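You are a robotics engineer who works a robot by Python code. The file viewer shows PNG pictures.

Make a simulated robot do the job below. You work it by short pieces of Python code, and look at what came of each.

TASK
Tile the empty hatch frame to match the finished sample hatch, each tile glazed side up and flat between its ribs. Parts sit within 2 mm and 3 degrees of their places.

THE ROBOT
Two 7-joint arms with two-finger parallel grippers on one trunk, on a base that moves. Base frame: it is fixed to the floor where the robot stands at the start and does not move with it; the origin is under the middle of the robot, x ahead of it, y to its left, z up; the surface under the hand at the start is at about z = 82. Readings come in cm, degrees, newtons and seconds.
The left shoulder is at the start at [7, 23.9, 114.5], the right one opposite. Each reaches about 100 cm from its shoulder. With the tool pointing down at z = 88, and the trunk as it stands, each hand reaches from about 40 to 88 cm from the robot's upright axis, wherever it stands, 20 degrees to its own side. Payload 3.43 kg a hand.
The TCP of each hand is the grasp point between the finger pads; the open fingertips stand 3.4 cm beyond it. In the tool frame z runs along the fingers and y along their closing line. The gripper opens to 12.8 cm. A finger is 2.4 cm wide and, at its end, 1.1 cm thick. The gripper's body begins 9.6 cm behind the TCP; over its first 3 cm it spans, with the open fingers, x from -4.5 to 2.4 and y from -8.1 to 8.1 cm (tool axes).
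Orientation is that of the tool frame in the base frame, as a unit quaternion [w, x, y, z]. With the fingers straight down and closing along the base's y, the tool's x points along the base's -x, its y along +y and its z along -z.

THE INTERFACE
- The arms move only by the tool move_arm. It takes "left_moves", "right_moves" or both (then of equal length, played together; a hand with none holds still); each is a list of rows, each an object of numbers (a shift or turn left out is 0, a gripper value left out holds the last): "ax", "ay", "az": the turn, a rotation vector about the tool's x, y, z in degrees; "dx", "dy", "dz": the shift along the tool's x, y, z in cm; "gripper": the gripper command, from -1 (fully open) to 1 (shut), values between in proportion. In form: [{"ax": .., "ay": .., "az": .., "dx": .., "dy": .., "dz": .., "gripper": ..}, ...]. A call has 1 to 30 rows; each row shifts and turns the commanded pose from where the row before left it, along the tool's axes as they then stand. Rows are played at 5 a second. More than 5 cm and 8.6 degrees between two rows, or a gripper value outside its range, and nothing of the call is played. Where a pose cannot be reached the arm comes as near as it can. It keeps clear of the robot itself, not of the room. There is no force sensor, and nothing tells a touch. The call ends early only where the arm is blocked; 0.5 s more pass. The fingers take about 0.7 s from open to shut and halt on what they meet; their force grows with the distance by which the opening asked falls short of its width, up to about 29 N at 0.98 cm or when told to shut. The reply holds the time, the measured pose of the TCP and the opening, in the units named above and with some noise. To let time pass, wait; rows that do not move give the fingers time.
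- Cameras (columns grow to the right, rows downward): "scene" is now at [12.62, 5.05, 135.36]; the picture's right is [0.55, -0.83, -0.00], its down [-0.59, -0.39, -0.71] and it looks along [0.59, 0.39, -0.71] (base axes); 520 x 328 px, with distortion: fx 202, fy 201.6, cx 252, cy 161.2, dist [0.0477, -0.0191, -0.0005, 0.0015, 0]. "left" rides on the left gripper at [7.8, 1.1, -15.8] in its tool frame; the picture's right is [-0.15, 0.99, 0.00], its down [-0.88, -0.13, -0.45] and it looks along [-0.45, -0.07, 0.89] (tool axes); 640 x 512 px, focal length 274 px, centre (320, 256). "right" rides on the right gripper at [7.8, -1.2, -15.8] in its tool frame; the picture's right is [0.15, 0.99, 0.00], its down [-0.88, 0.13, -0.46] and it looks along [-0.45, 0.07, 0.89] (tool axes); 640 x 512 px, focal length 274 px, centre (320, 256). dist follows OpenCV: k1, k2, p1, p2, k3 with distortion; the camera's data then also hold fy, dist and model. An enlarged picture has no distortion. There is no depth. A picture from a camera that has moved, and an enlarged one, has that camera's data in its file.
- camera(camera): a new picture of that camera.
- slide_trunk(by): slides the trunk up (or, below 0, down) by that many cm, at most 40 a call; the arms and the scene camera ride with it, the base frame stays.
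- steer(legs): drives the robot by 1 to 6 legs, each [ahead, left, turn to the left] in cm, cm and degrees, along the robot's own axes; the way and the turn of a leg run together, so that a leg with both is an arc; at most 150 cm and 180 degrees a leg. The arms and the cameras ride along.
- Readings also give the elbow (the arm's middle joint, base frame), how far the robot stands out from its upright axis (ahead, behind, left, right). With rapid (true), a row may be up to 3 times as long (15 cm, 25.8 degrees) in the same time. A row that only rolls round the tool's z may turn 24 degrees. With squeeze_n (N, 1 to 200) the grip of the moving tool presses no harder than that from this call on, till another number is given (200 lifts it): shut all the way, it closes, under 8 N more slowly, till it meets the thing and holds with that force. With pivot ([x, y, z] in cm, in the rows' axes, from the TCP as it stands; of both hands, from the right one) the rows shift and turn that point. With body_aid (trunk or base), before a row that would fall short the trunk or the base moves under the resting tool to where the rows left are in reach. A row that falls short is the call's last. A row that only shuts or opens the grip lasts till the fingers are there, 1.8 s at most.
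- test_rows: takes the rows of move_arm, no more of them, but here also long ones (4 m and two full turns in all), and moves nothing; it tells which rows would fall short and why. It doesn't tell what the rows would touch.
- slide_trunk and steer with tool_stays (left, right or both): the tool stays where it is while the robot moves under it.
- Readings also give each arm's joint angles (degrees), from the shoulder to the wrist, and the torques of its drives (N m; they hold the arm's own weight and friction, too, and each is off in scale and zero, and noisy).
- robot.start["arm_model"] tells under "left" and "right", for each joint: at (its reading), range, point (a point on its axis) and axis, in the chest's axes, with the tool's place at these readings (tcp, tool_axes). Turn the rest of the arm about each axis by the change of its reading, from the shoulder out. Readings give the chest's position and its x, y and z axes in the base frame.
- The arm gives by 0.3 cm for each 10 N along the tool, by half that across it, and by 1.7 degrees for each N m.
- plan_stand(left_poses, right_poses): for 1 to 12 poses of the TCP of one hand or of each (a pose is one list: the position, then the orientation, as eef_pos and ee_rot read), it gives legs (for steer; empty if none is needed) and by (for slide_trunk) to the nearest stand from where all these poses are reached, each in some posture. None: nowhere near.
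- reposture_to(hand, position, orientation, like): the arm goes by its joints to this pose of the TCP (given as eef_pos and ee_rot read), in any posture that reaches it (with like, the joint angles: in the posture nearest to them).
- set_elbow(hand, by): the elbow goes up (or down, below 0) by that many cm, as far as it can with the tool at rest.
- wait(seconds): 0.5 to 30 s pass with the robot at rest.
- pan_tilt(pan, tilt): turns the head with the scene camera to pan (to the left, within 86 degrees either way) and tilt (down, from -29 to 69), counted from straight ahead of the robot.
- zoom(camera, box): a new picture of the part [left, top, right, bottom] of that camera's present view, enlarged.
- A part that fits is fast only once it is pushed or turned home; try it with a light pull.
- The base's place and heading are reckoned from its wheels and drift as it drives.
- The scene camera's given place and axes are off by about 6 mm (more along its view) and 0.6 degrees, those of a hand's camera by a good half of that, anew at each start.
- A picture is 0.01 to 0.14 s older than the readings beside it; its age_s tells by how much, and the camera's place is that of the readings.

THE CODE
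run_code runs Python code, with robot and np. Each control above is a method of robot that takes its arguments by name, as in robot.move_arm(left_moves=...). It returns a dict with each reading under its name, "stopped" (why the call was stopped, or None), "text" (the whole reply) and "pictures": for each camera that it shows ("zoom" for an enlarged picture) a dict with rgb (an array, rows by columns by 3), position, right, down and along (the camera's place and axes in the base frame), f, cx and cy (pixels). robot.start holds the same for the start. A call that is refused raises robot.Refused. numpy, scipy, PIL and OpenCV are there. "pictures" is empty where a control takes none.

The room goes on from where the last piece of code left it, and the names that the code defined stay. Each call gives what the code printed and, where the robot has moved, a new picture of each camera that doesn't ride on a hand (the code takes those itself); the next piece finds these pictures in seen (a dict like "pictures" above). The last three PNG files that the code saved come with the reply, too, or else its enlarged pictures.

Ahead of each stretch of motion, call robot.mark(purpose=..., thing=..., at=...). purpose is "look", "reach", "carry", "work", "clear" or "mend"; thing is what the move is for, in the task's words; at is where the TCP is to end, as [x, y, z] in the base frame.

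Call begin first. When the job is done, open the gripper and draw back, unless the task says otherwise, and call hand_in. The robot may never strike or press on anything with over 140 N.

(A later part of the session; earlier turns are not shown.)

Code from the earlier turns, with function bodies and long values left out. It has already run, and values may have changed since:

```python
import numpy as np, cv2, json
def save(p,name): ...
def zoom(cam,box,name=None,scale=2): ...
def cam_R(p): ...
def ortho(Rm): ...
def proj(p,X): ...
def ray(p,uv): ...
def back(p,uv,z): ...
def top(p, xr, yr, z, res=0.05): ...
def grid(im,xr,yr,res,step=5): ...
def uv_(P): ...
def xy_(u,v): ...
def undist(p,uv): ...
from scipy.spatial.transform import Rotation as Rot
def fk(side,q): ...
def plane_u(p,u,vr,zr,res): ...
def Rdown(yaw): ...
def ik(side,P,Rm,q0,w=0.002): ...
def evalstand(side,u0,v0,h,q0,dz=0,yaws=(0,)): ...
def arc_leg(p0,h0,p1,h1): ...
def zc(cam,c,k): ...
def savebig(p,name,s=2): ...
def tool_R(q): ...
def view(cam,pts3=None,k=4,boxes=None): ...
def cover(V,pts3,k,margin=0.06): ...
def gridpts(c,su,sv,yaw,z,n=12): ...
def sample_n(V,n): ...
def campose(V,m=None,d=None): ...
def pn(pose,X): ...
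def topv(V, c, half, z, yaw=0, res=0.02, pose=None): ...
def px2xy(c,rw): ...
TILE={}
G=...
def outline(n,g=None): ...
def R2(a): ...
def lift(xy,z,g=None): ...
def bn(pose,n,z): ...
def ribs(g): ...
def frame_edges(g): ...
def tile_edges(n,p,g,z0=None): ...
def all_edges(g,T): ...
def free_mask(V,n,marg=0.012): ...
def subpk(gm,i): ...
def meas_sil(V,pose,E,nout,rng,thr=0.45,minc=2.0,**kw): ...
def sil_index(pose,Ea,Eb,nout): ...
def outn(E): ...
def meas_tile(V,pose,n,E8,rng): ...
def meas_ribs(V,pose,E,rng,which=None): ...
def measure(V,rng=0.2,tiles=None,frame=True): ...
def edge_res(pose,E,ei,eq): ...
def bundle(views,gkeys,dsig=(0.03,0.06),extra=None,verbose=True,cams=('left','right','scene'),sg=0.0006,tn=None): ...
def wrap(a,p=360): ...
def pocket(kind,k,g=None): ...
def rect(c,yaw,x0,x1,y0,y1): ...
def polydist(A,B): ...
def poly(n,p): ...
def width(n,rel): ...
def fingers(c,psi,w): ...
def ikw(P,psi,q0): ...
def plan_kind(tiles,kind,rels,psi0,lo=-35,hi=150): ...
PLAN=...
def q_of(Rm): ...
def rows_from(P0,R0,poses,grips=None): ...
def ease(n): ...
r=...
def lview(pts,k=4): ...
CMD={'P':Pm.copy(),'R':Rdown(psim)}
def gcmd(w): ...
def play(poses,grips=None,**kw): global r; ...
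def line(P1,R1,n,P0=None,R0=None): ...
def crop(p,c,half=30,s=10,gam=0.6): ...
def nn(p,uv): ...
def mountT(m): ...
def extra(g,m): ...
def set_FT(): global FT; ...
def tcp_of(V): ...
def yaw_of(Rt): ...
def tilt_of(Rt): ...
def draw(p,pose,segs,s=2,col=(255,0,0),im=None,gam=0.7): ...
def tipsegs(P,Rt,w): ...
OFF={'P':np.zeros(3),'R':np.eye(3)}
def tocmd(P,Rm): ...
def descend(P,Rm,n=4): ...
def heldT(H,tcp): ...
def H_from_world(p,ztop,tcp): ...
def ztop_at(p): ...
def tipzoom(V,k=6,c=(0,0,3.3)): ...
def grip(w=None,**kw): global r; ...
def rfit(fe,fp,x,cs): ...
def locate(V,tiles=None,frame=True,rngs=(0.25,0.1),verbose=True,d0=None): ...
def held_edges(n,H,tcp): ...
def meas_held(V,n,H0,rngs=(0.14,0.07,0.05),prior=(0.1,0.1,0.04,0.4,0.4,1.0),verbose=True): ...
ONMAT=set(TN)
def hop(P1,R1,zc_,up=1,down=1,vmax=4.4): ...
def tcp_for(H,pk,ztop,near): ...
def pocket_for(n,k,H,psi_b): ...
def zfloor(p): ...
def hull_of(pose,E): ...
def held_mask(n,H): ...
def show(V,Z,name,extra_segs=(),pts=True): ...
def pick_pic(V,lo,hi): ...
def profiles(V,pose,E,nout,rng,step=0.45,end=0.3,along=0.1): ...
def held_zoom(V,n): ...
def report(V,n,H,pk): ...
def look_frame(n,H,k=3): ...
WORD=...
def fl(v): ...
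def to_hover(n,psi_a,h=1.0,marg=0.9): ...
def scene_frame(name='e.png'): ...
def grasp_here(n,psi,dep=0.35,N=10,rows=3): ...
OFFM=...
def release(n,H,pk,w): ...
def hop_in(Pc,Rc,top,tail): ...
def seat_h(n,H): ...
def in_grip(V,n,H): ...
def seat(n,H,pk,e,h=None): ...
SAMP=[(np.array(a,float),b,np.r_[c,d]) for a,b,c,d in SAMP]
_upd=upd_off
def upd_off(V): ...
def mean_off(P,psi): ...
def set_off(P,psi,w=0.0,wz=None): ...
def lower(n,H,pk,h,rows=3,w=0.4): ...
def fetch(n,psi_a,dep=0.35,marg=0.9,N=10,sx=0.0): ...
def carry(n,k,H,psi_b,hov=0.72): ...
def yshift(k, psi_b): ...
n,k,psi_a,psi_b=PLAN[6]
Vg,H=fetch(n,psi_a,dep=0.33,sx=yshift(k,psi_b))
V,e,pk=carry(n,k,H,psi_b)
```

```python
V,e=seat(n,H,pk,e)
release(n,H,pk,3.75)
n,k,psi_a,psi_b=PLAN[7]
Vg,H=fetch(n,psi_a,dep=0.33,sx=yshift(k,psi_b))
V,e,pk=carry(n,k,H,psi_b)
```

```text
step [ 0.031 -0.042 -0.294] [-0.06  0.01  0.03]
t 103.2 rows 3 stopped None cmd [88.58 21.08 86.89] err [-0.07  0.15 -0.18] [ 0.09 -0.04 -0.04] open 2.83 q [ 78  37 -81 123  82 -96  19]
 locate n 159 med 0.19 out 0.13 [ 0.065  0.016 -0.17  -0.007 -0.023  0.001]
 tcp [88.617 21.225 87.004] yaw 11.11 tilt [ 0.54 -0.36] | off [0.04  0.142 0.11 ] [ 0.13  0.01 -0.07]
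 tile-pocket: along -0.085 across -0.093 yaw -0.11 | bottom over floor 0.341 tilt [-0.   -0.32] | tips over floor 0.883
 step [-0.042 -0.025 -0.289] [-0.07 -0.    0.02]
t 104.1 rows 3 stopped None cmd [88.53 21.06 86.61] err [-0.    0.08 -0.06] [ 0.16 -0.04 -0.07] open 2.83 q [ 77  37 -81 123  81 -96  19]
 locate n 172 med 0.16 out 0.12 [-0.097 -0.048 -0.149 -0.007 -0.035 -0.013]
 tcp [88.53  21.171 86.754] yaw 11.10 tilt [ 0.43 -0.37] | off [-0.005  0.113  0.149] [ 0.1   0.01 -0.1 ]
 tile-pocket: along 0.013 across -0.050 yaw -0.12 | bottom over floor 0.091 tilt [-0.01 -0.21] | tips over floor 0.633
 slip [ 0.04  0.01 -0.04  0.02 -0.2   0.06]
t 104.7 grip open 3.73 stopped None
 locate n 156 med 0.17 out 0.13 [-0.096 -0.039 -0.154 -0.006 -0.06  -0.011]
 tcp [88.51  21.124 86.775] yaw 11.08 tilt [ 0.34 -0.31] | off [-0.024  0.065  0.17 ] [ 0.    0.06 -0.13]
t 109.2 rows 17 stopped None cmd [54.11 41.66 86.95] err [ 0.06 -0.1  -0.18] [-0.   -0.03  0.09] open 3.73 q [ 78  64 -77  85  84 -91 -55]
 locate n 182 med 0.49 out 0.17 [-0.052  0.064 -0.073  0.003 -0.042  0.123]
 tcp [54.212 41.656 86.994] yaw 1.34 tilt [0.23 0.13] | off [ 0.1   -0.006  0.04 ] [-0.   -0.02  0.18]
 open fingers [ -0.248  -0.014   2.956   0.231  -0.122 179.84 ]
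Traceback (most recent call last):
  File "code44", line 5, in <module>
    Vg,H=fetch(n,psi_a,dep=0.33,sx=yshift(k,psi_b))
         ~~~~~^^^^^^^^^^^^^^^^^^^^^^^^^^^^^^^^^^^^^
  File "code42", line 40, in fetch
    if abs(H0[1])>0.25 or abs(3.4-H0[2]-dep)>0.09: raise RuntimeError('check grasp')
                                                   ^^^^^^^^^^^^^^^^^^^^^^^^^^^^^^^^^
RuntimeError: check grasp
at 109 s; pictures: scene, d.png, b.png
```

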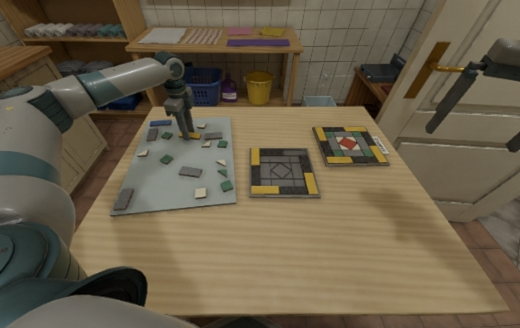

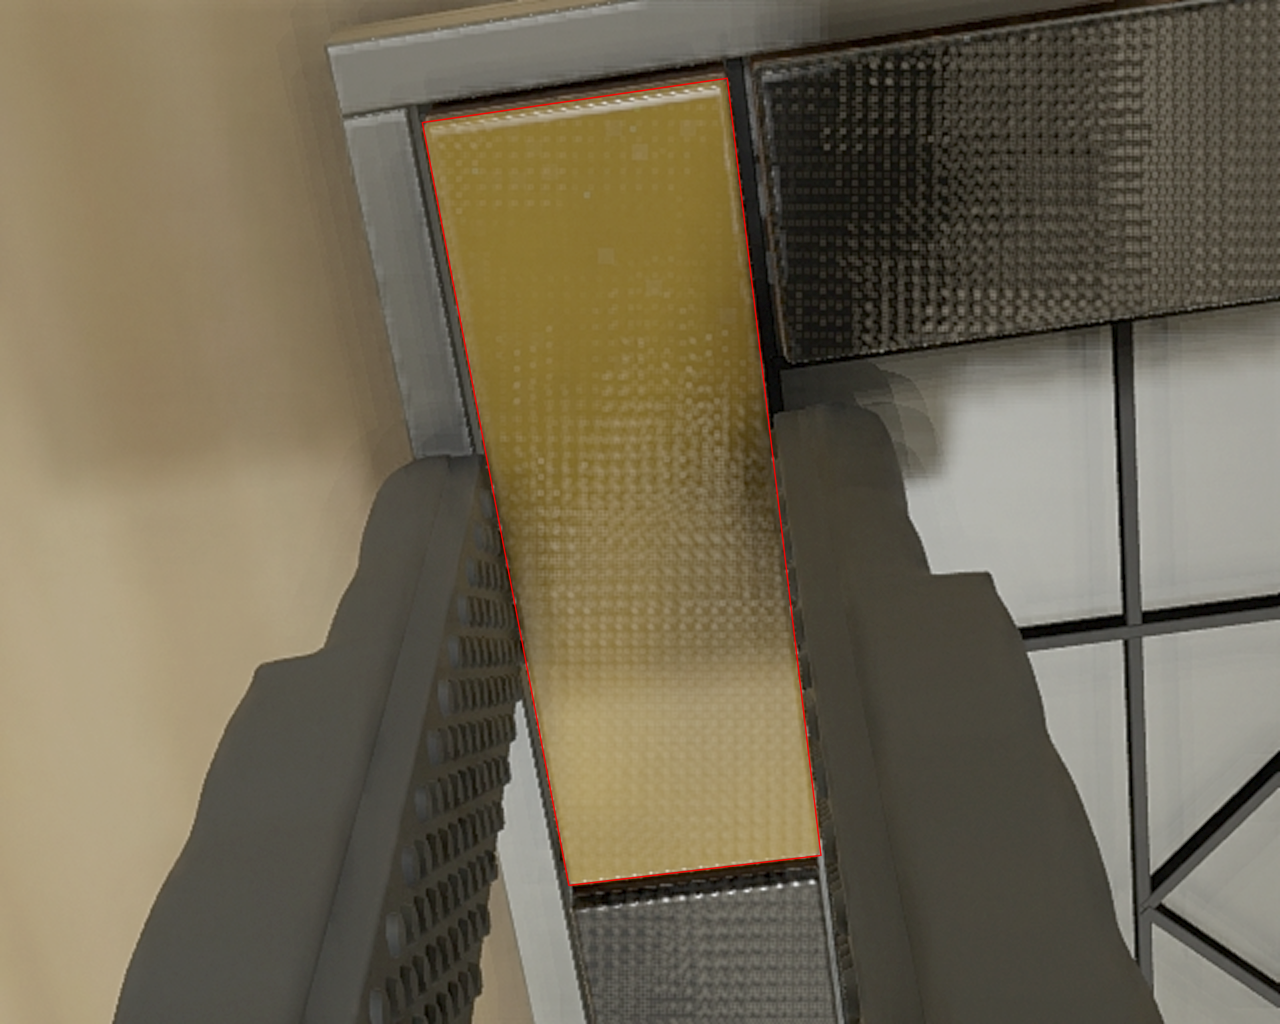

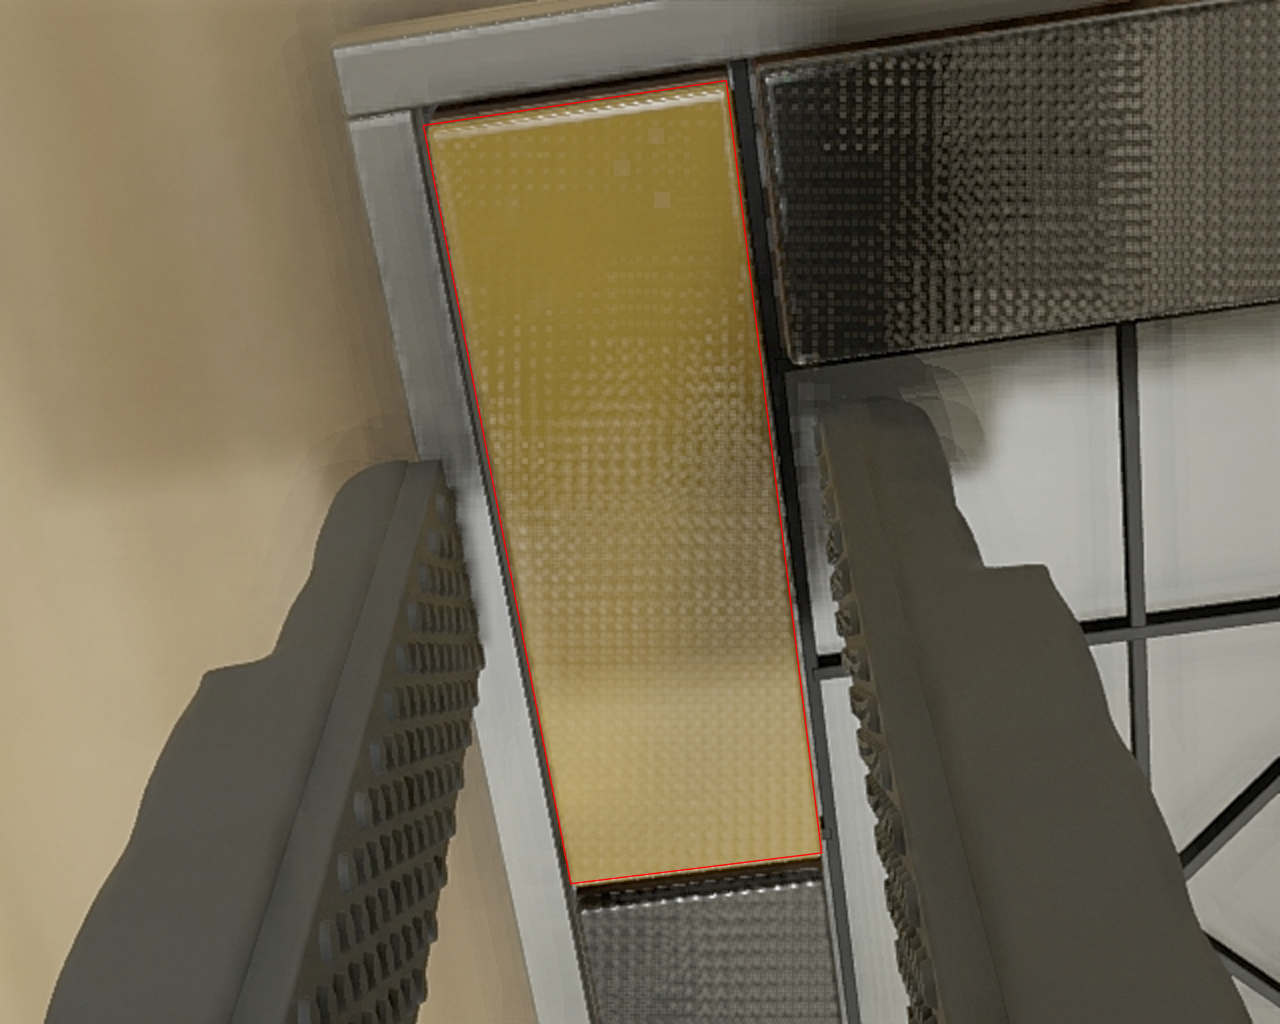

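```python
psi=yaw_of(CMD['R'])
Vg,H=grasp_here(n,psi,0.44,10,rows=0)
V,e,pk=carry(n,k,H,psi_b)
```

```text
t 110.5 grip open 2.81 stopped None
 locate n 134 med 0.40 out 0.18 [ 0.068  0.107 -0.003 -0.009  0.045  0.017]
 tcp [54.22  41.68  87.071] yaw 1.35 tilt [0.05 0.08] | off [0.108 0.019 0.117] [-0.18 -0.07  0.18]
 before closing [ -0.236  -0.03    3.033   0.057  -0.074 179.831]
 held [ -0.281   0.008   2.994   0.093   0.1   179.942] n [11, 0, 20, 12, 0, 13, 0, 0] med 0.28 out 0.03
t 115.4 rows 18 stopped None cmd [96.37 40.77 87.18] err [-0.09  0.17 -0.05] [-0.22 -0.28  0.13] open 2.81 q [ 81  22 -80  77  80 -95 -11]
 locate n 254 med 0.13 out 0.02 [-0.069 -0.104 -0.113  0.005 -0.044 -0.009]
 tcp [96.377 40.905 87.319] yaw 11.22 tilt [-0.11 -0.27] | off [0.012 0.134 0.143] [-0.37 -0.2   0.1 ]
 tile-pocket: along -0.052 across -0.111 yaw 0.02 | bottom over floor 0.673 tilt [-0.19  0.22] | tips over floor 1.192
at 115 s; pictures: scene, c.png, d.png
```

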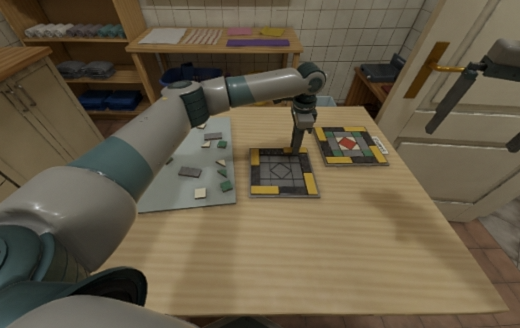

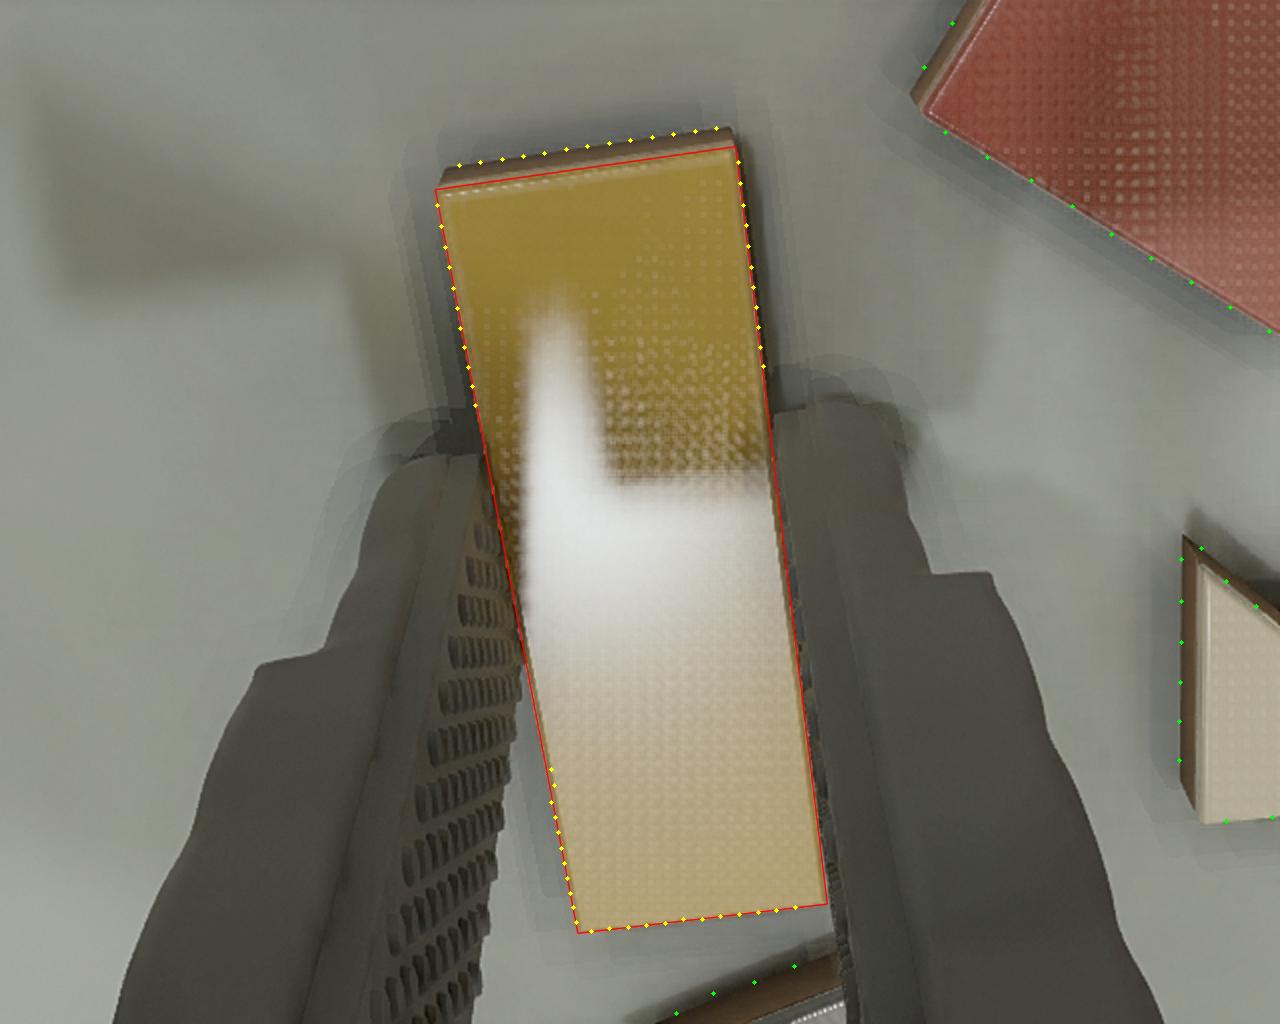

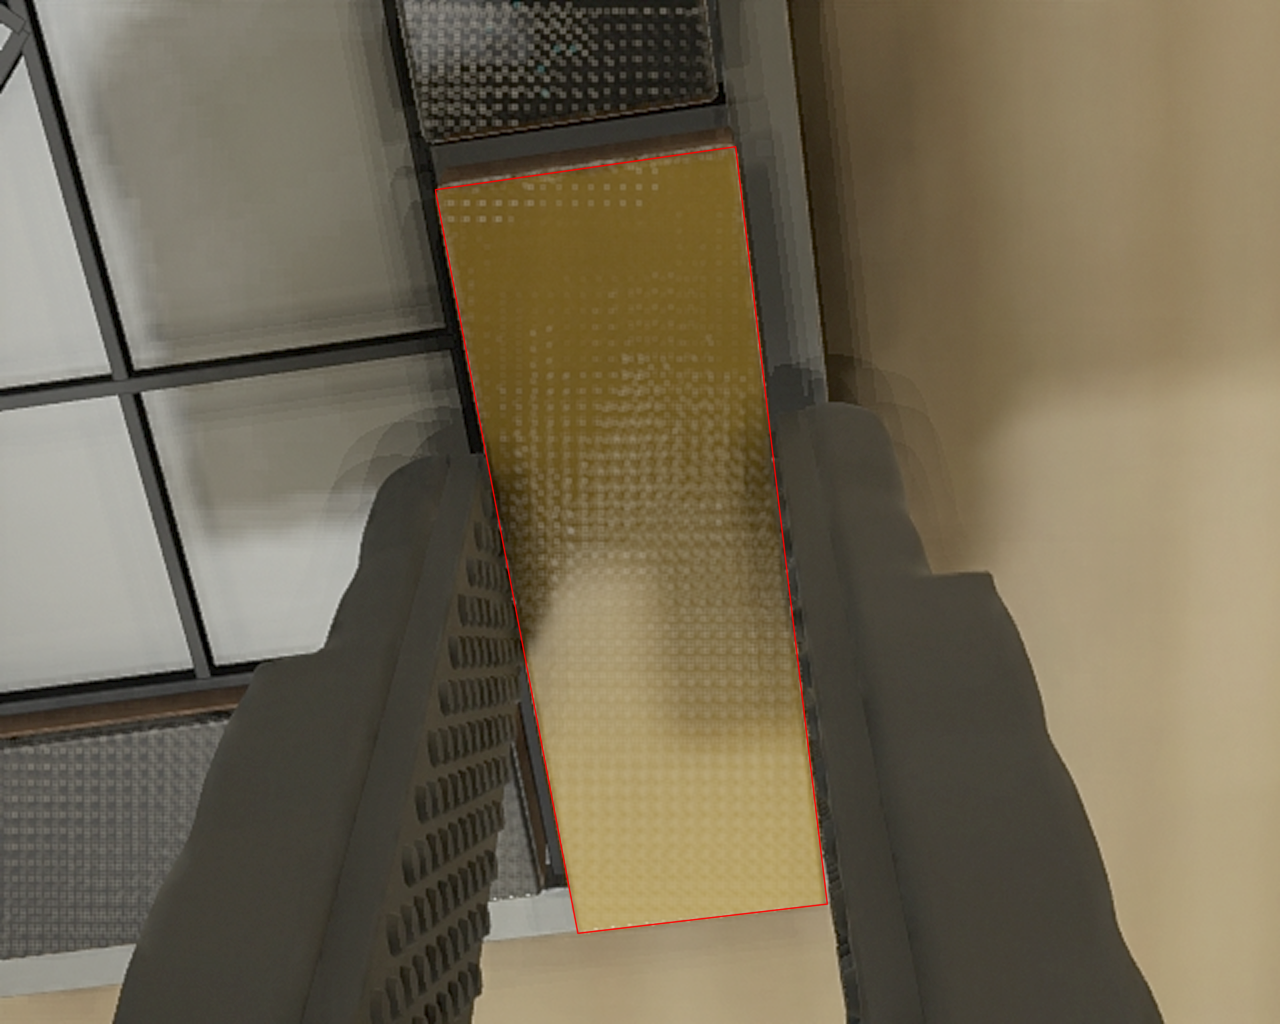

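```python
def mean_off(P,psi):
    X=np.array([s[0] for s in SAMP]);Y=np.array([s[1] for s in SAMP]);O=np.array([s[2] for s in SAMP]);T=np.arange(len(X),dtype=float);T[:27]=13
    def K(Xa,Ya,Ta,Xb,Yb,Tb):
        kp=np.exp(-((Xa[:,None]-Xb[None])**2).sum(-1)/2/22**2);ky=np.cos(np.radians(Ya[:,None]-Yb[None]));kt=np.exp(-abs(Ta[:,None]-Tb[None])/20)
        return 0.4*kp+0.2*ky+0.1*kp*ky+0.3*kt+0.3*kt*kp
    mu=O.mean(0);return mu+(K(np.array([P[:2]]),np.array([psi]),np.array([len(X)+0.]),X,Y,T)@np.linalg.solve(K(X,Y,T,X,Y,T)+np.eye(len(X)),O-mu))[0]
print(mean_off(CMD['P'],11).round(3))
V,e=lower(n,H,pk,0.42,3,0.5)
V,e=seat(n,H,pk,e)
release(n,H,pk,3.75)
def grasp_here(n,psi,dep=0.35,N=10,rows=0):
    p=TILE[n]
    grip(None,squeeze_n=N);ONMAT.discard(n)
    V=lview(gridpts(p,9,12,psi,84),3);locate(V,ONMAT,frame=False);upd_off(V);V['Z']=held_zoom(V,n)
    H0=H_from_world(p,ztop_at(p),V['tcp']);print(' before closing',H0.round(3))
    H0[1]=0
    if n[0] in 'YDT': H0[5]=round(H0[5]/90)*90
    H=meas_held(V,n,H0,prior=(0.1,0.1,0.03,0.12,0.12,1.0));show(V,V['Z'],'c.png')
    return V,H
def fetch(n,psi_a,dep=0.35,marg=0.9,N=10,sx=0.0,tol=0.14):
    p=TILE[n];rel=round((psi_a-p[2])/90)*90;psi=p[2]+rel;w=width(n,rel)+marg
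    tgt=np.r_[p[:2],ztop_at(p)+3.4-dep]-Rdown(psi)[:,0]*sx
    robot.mark(purpose='reach',thing=WORD[n[0]],at=fl(tgt));set_off(tgt,psi)
    ps=hop_in(*tocmd(tgt,Rdown(psi)),91.0,(2.2,1.3,0.5,0.1,0))
    play(ps,[None,None]+[gcmd(w)]*(len(ps)-2) if abs(w-r['left_opening'])>0.3 else None)
    V=lview(gridpts(p,9,12,psi,84),3);locate(V,ONMAT,frame=False);upd_off(V)
    H0=H_from_world(p,ztop_at(p),V['tcp']);print(' open fingers',H0.round(3))
    if abs(H0[1])>0.25 or abs(3.4-H0[2]-dep)>tol: raise RuntimeError('check grasp')
    return grasp_here(n,psi,dep,N)
n,k,psi_a,psi_b=PLAN[8]
Vg,H=fetch(n,psi_a,dep=0.45,N=9)
```

```text
[ 0.008  0.069  0.154 -0.153 -0.07   0.059]
 step [-0.015 -0.102 -0.257] [0.06 0.09 0.01]
t 116.6 rows 3 stopped None cmd [96.35 40.67 86.92] err [ 0.1   0.09 -0.15] [ 0.04 -0.1   0.12] open 2.81 q [ 81  22 -80  78  80 -94 -11]
 locate n 265 med 0.13 out 0.01 [ 0.02  -0.078 -0.063  0.096 -0.046  0.024]
 tcp [96.37  40.705 87.006] yaw 11.26 tilt [ 0.3  -0.17] | off [0.02  0.035 0.087] [-0.02 -0.19  0.13]
 tile-pocket: along -0.005 across 0.055 yaw 0.06 | bottom over floor 0.360 tilt [-0.09 -0.19] | tips over floor 0.879
 step [-0.005  0.053 -0.278] [-0.11  0.02 -0.02]
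t 117.5 rows 3 stopped None cmd [96.35 40.72 86.64] err [-0.08  0.04 -0.08] [ 0.15 -0.12  0.14] open 2.81 q [ 81  22 -80  78  80 -94 -11]
 locate n 259 med 0.14 out 0.02 [-0.022 -0.035 -0.023 -0.026 -0.094 -0.01 ]
 tcp [96.333 40.748 86.773] yaw 11.21 tilt [ 0.37 -0.11] | off [-0.012  0.026  0.132] [ 0.16 -0.15  0.1 ]
 tile-pocket: along 0.025 across -0.000 yaw 0.01 | bottom over floor 0.127 tilt [-0.03 -0.26] | tips over floor 0.646
 slip [ 0.03  0.   -0.04  0.    0.01  0.04]
t 118.0 grip open 3.73 stopped None
 locate n 260 med 0.13 out 0.02 [-0.016 -0.044 -0.016 -0.034 -0.097 -0.014]
 tcp [96.316 40.73  86.757] yaw 11.21 tilt [ 0.32 -0.07] | off [-0.029  0.008  0.116] [ 0.11 -0.11  0.1 ]
t 122.5 rows 17 stopped None cmd [57.35 48.16 86.87] err [0.04 0.03 0.13] [-0.28  0.02  0.15] open 3.10 q [ 79  53 -76  69  82 -92 -17]
 locate n 156 med 0.29 out 0.16 [-0.12   0.067 -0.158  0.033 -0.032  0.052]
 tcp [57.444 48.213 86.989] yaw 44.96 tilt [-0.32  0.16] | off [0.095 0.048 0.122] [-0.41  0.02  0.19]
 open fingers [  0.037   0.009   2.95   -0.109  -0.337 179.88 ]
t 123.6 grip open 2.20 stopped None
 locate n 139 med 0.22 out 0.16 [-0.087  0.04  -0.06   0.007 -0.001 -0.029]
 tcp [57.447 48.28  87.008] yaw 44.96 tilt [-0.17  0.18] | off [0.097 0.115 0.142] [-0.27  0.03  0.19]
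 before closing [  0.091  -0.042   2.97    0.001  -0.248 179.883]
 held [  0.077  -0.004   2.965  -0.001  -0.247 179.831] n [0, 0, 11, 0, 3, 10, 0, 0] med 0.08 out 0.17
at 124 s; pictures: scene, d.png, b.png, c.png
```

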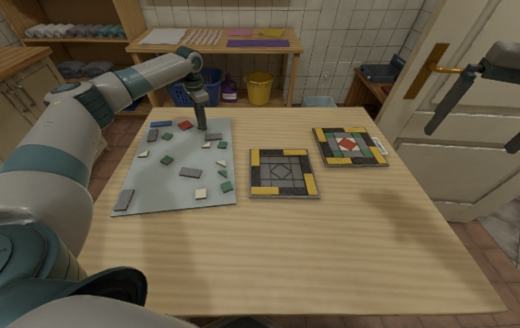

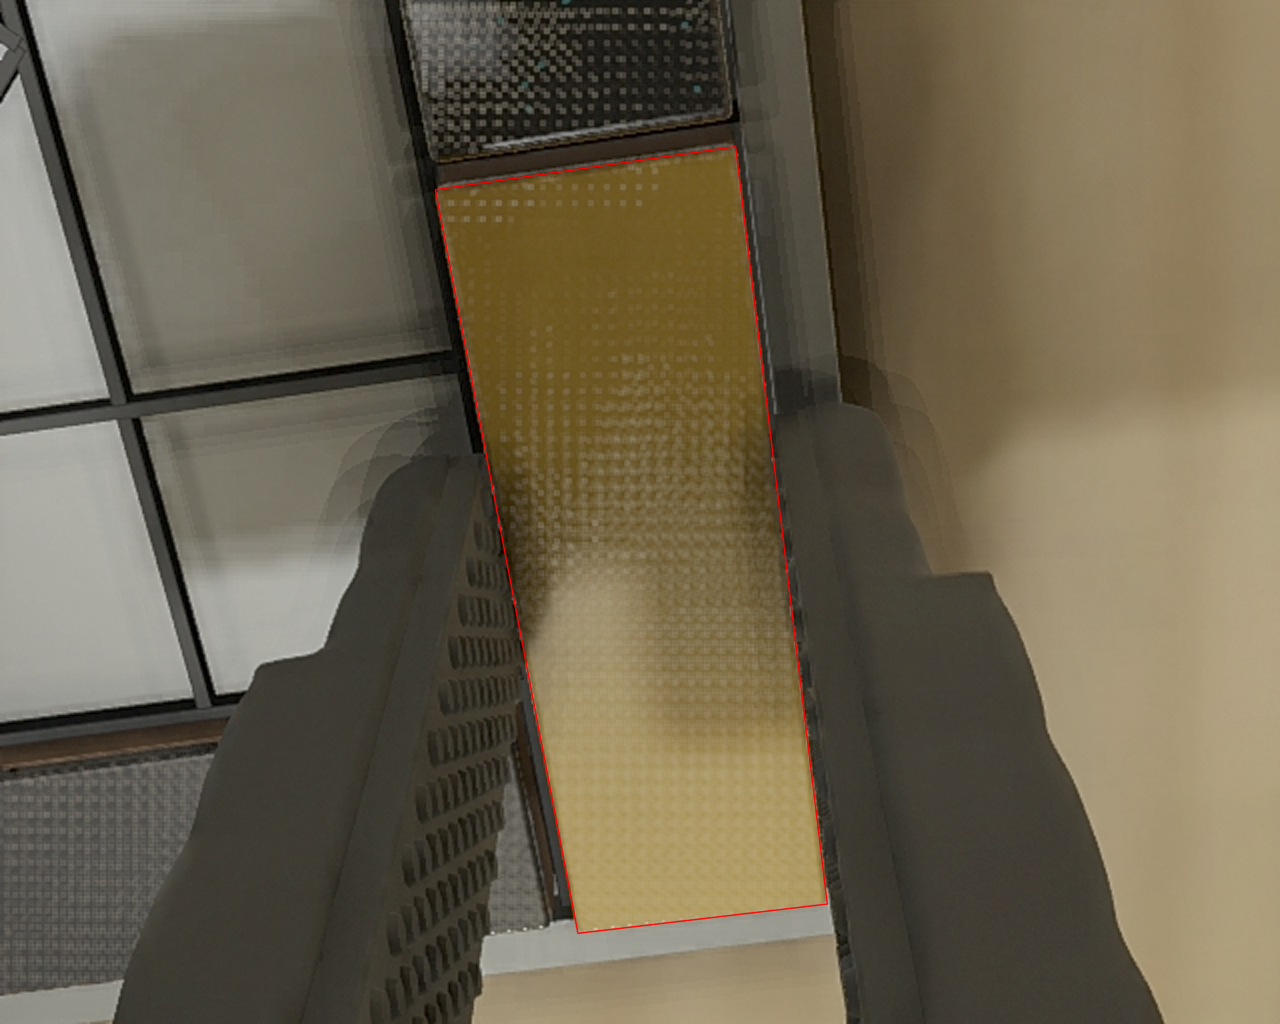

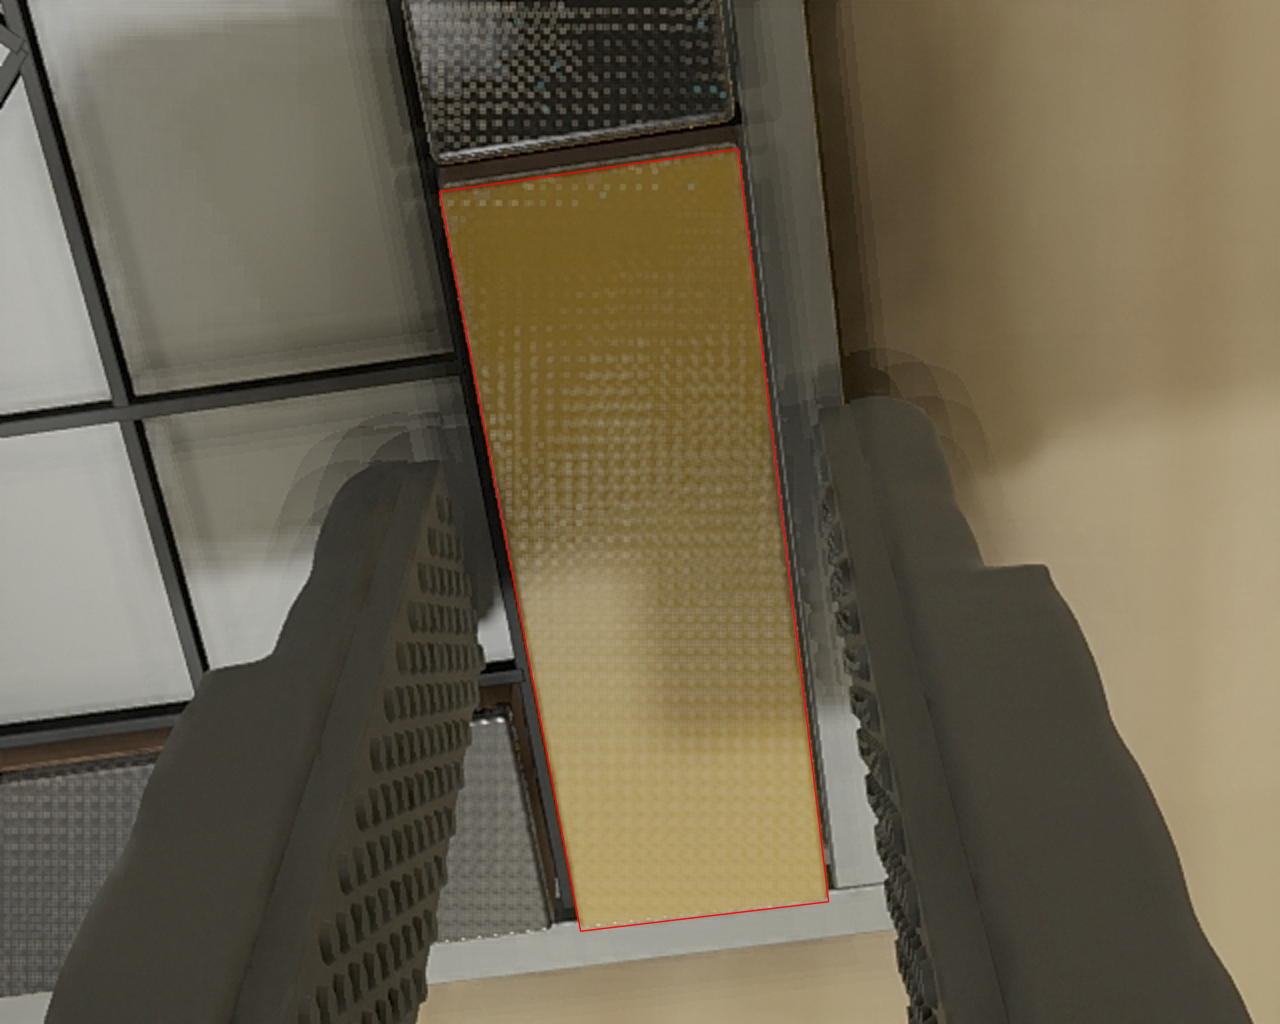

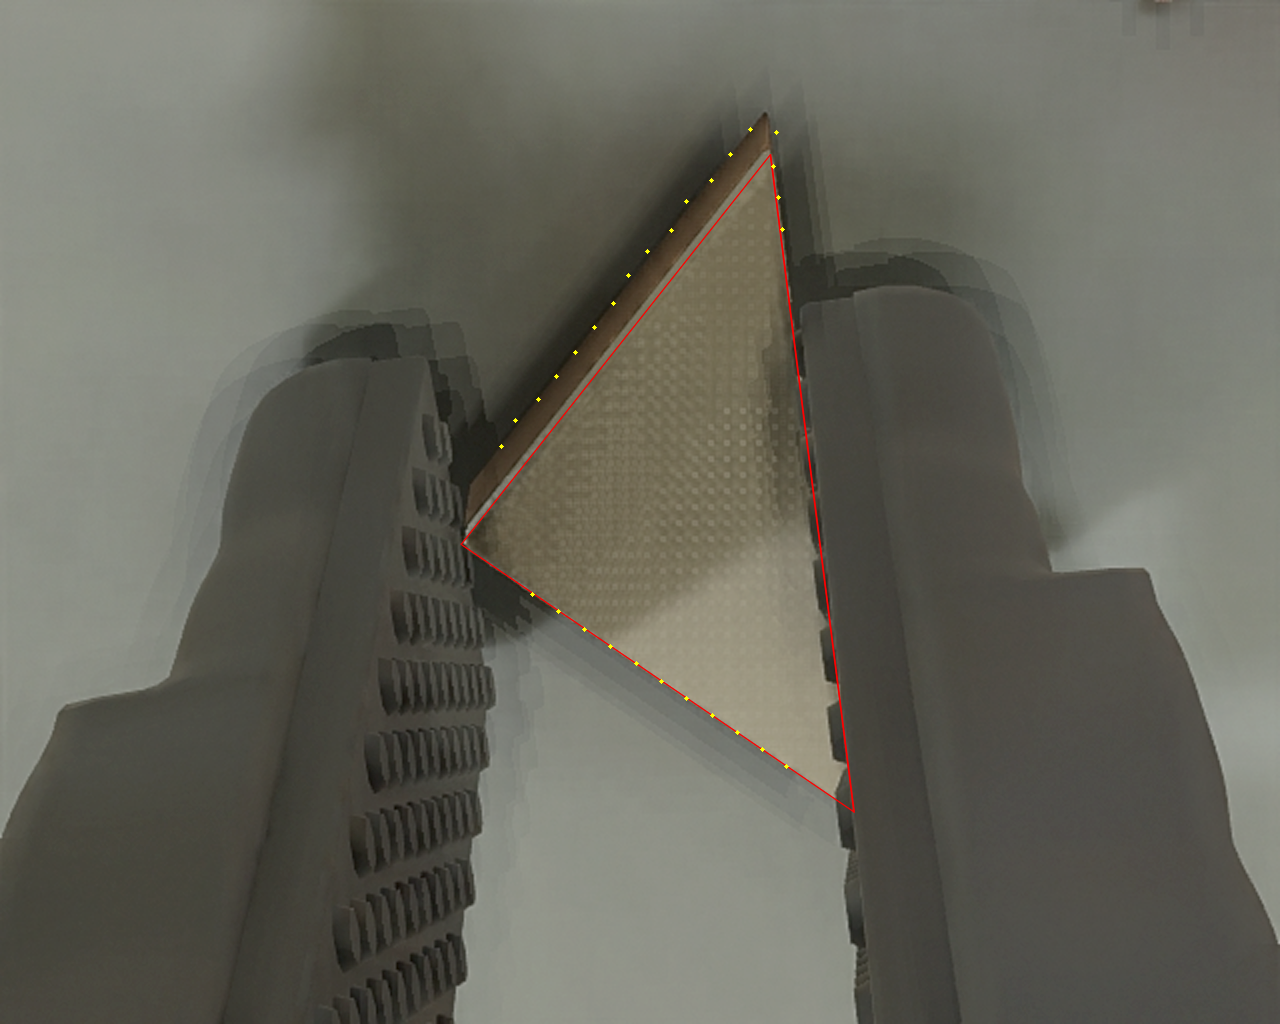

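```python
V,e,pk=carry(n,k,H,psi_b,hov=0.52)
print(in_grip(V,n,H).round(3))
```

```text
t 128.1 rows 18 stopped None cmd [90.34 27.64 87.  ] err [0.08 0.11 0.03] [-0.11  0.13 -0.09] open 2.19 q [ 80  34 -81 110  82 -96 -36]
 locate n 210 med 0.12 out 0.04 [-0.093 -0.009 -0.091 -0.022  0.003  0.088]
 tcp [90.373 27.67  87.175] yaw -33.75 tilt [-0.01  0.33] | off [0.033 0.032 0.179] [-0.22  0.13 -0.01]
 tile-pocket: along -0.033 across 0.020 yaw -0.06 | bottom over floor 0.562 tilt [0.13 0.14] | tips over floor 1.052
[ 0.004 -0.001 -0.007 -0.007  0.009 -0.028]
at 128 s; pictures: scene, d.png
```

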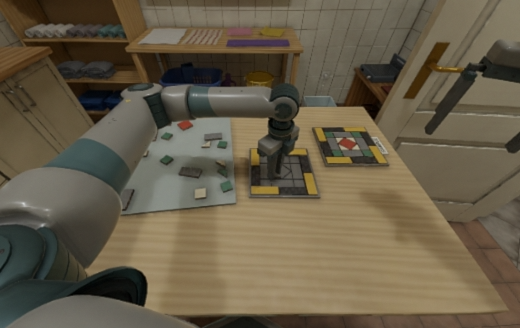

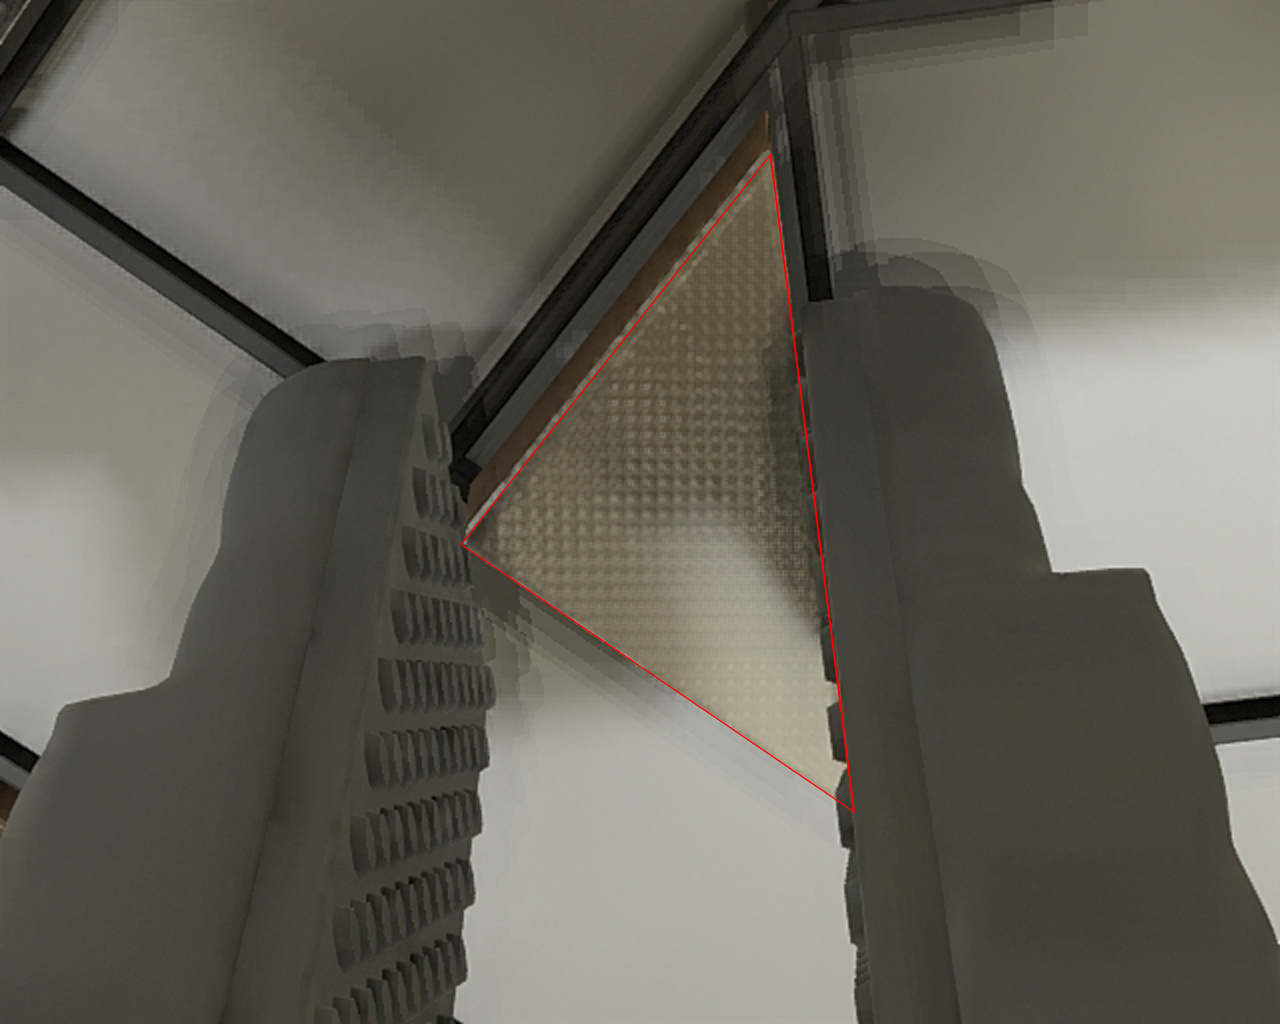

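```python
V,e=seat(n,H,pk,e)
release(n,H,pk,3.1)
n,k,psi_a,psi_b=PLAN[9]
Vg,H=fetch(n,psi_a,dep=0.45,N=9)
V,e,pk=carry(n,k,H,psi_b,hov=0.52);print(in_grip(V,n,H).round(3))
```

```text
step [-0.014  0.016 -0.501] [ 0.07 -0.06  0.03]
t 129.0 rows 3 stopped None cmd [90.33 27.65 86.5 ] err [ 0.14  0.09 -0.11] [-0.29  0.22 -0.11] open 2.19 q [ 79  34 -82 110  82 -95 -36]
 locate n 191 med 0.15 out 0.02 [-0.194  0.029 -0.14   0.006  0.038  0.035]
 tcp [90.378 27.743 86.636] yaw -33.76 tilt [-0.09  0.32] | off [0.052 0.09  0.14 ] [-0.37  0.18 -0.05]
 tile-pocket: along 0.000 across -0.039 yaw -0.07 | bottom over floor 0.022 tilt [0.11 0.23] | tips over floor 0.513
 slip [ 0.04 -0.04 -0.01 -0.01 -0.   -0.25]
t 129.5 grip open 3.06 stopped None
 locate n 182 med 0.14 out 0.02 [-0.191  0.03  -0.142  0.001  0.027  0.036]
 tcp [90.34  27.716 86.641] yaw -33.77 tilt [-0.16  0.35] | off [0.014 0.063 0.146] [-0.44  0.21 -0.06]
t 132.8 rows 12 stopped None cmd [71.65 30.03 86.86] err [0.12 0.02 0.02] [-0.07 -0.09 -0.04] open 3.06 q [ 76  58 -78 114  83 -93 -43]
 locate n 130 med 0.28 out 0.08 [ 0.077  0.089 -0.134  0.066  0.067  0.084]
 tcp [71.723 30.094 87.048] yaw -21.22 tilt [ 0.08 -0.28] | off [0.07  0.061 0.185] [-0.19 -0.21 -0.05]
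 open fingers [ 0.035 -0.023  3.013  0.178  0.226  0.085]
t 134.1 grip open 2.16 stopped None
 locate n 117 med 0.15 out 0.04 [ 0.028  0.007 -0.067  0.077  0.089 -0.001]
 tcp [71.725 30.104 87.027] yaw -21.22 tilt [-0.06 -0.25] | off [0.072 0.07  0.164] [-0.33 -0.19 -0.06]
 before closing [ 0.035 -0.026  2.992  0.039  0.253  0.089]
 held [ 0.064  0.044  2.991  0.033  0.258 -0.413] n [0, 13, 0, 0, 0, 0, 8, 0] med 0.27 out 0.28
t 138.7 rows 18 stopped None cmd [89.27 33.08 86.98] err [ 0.07  0.11 -0.06] [ 0.11 -0.09  0.01] open 2.15 q [ 78  34 -79 101  81 -96  45]
 locate n 137 med 0.12 out 0.12 [-0.103  0.012  0.004  0.003 -0.017  0.025]
 tcp [89.311 33.207 87.152] yaw 56.51 tilt [ 0.32 -0.18] | off [0.045 0.129 0.171] [-0.04 -0.13 -0.04]
 tile-pocket: along 0.079 across 0.008 yaw -0.05 | bottom over floor 0.511 tilt [-0.06 -0.09] | tips over floor 1.028
[-0.02  -0.031 -0.012  0.016 -0.023  0.208]
at 139 s; pictures: scene, b.png, c.png, d.png
```

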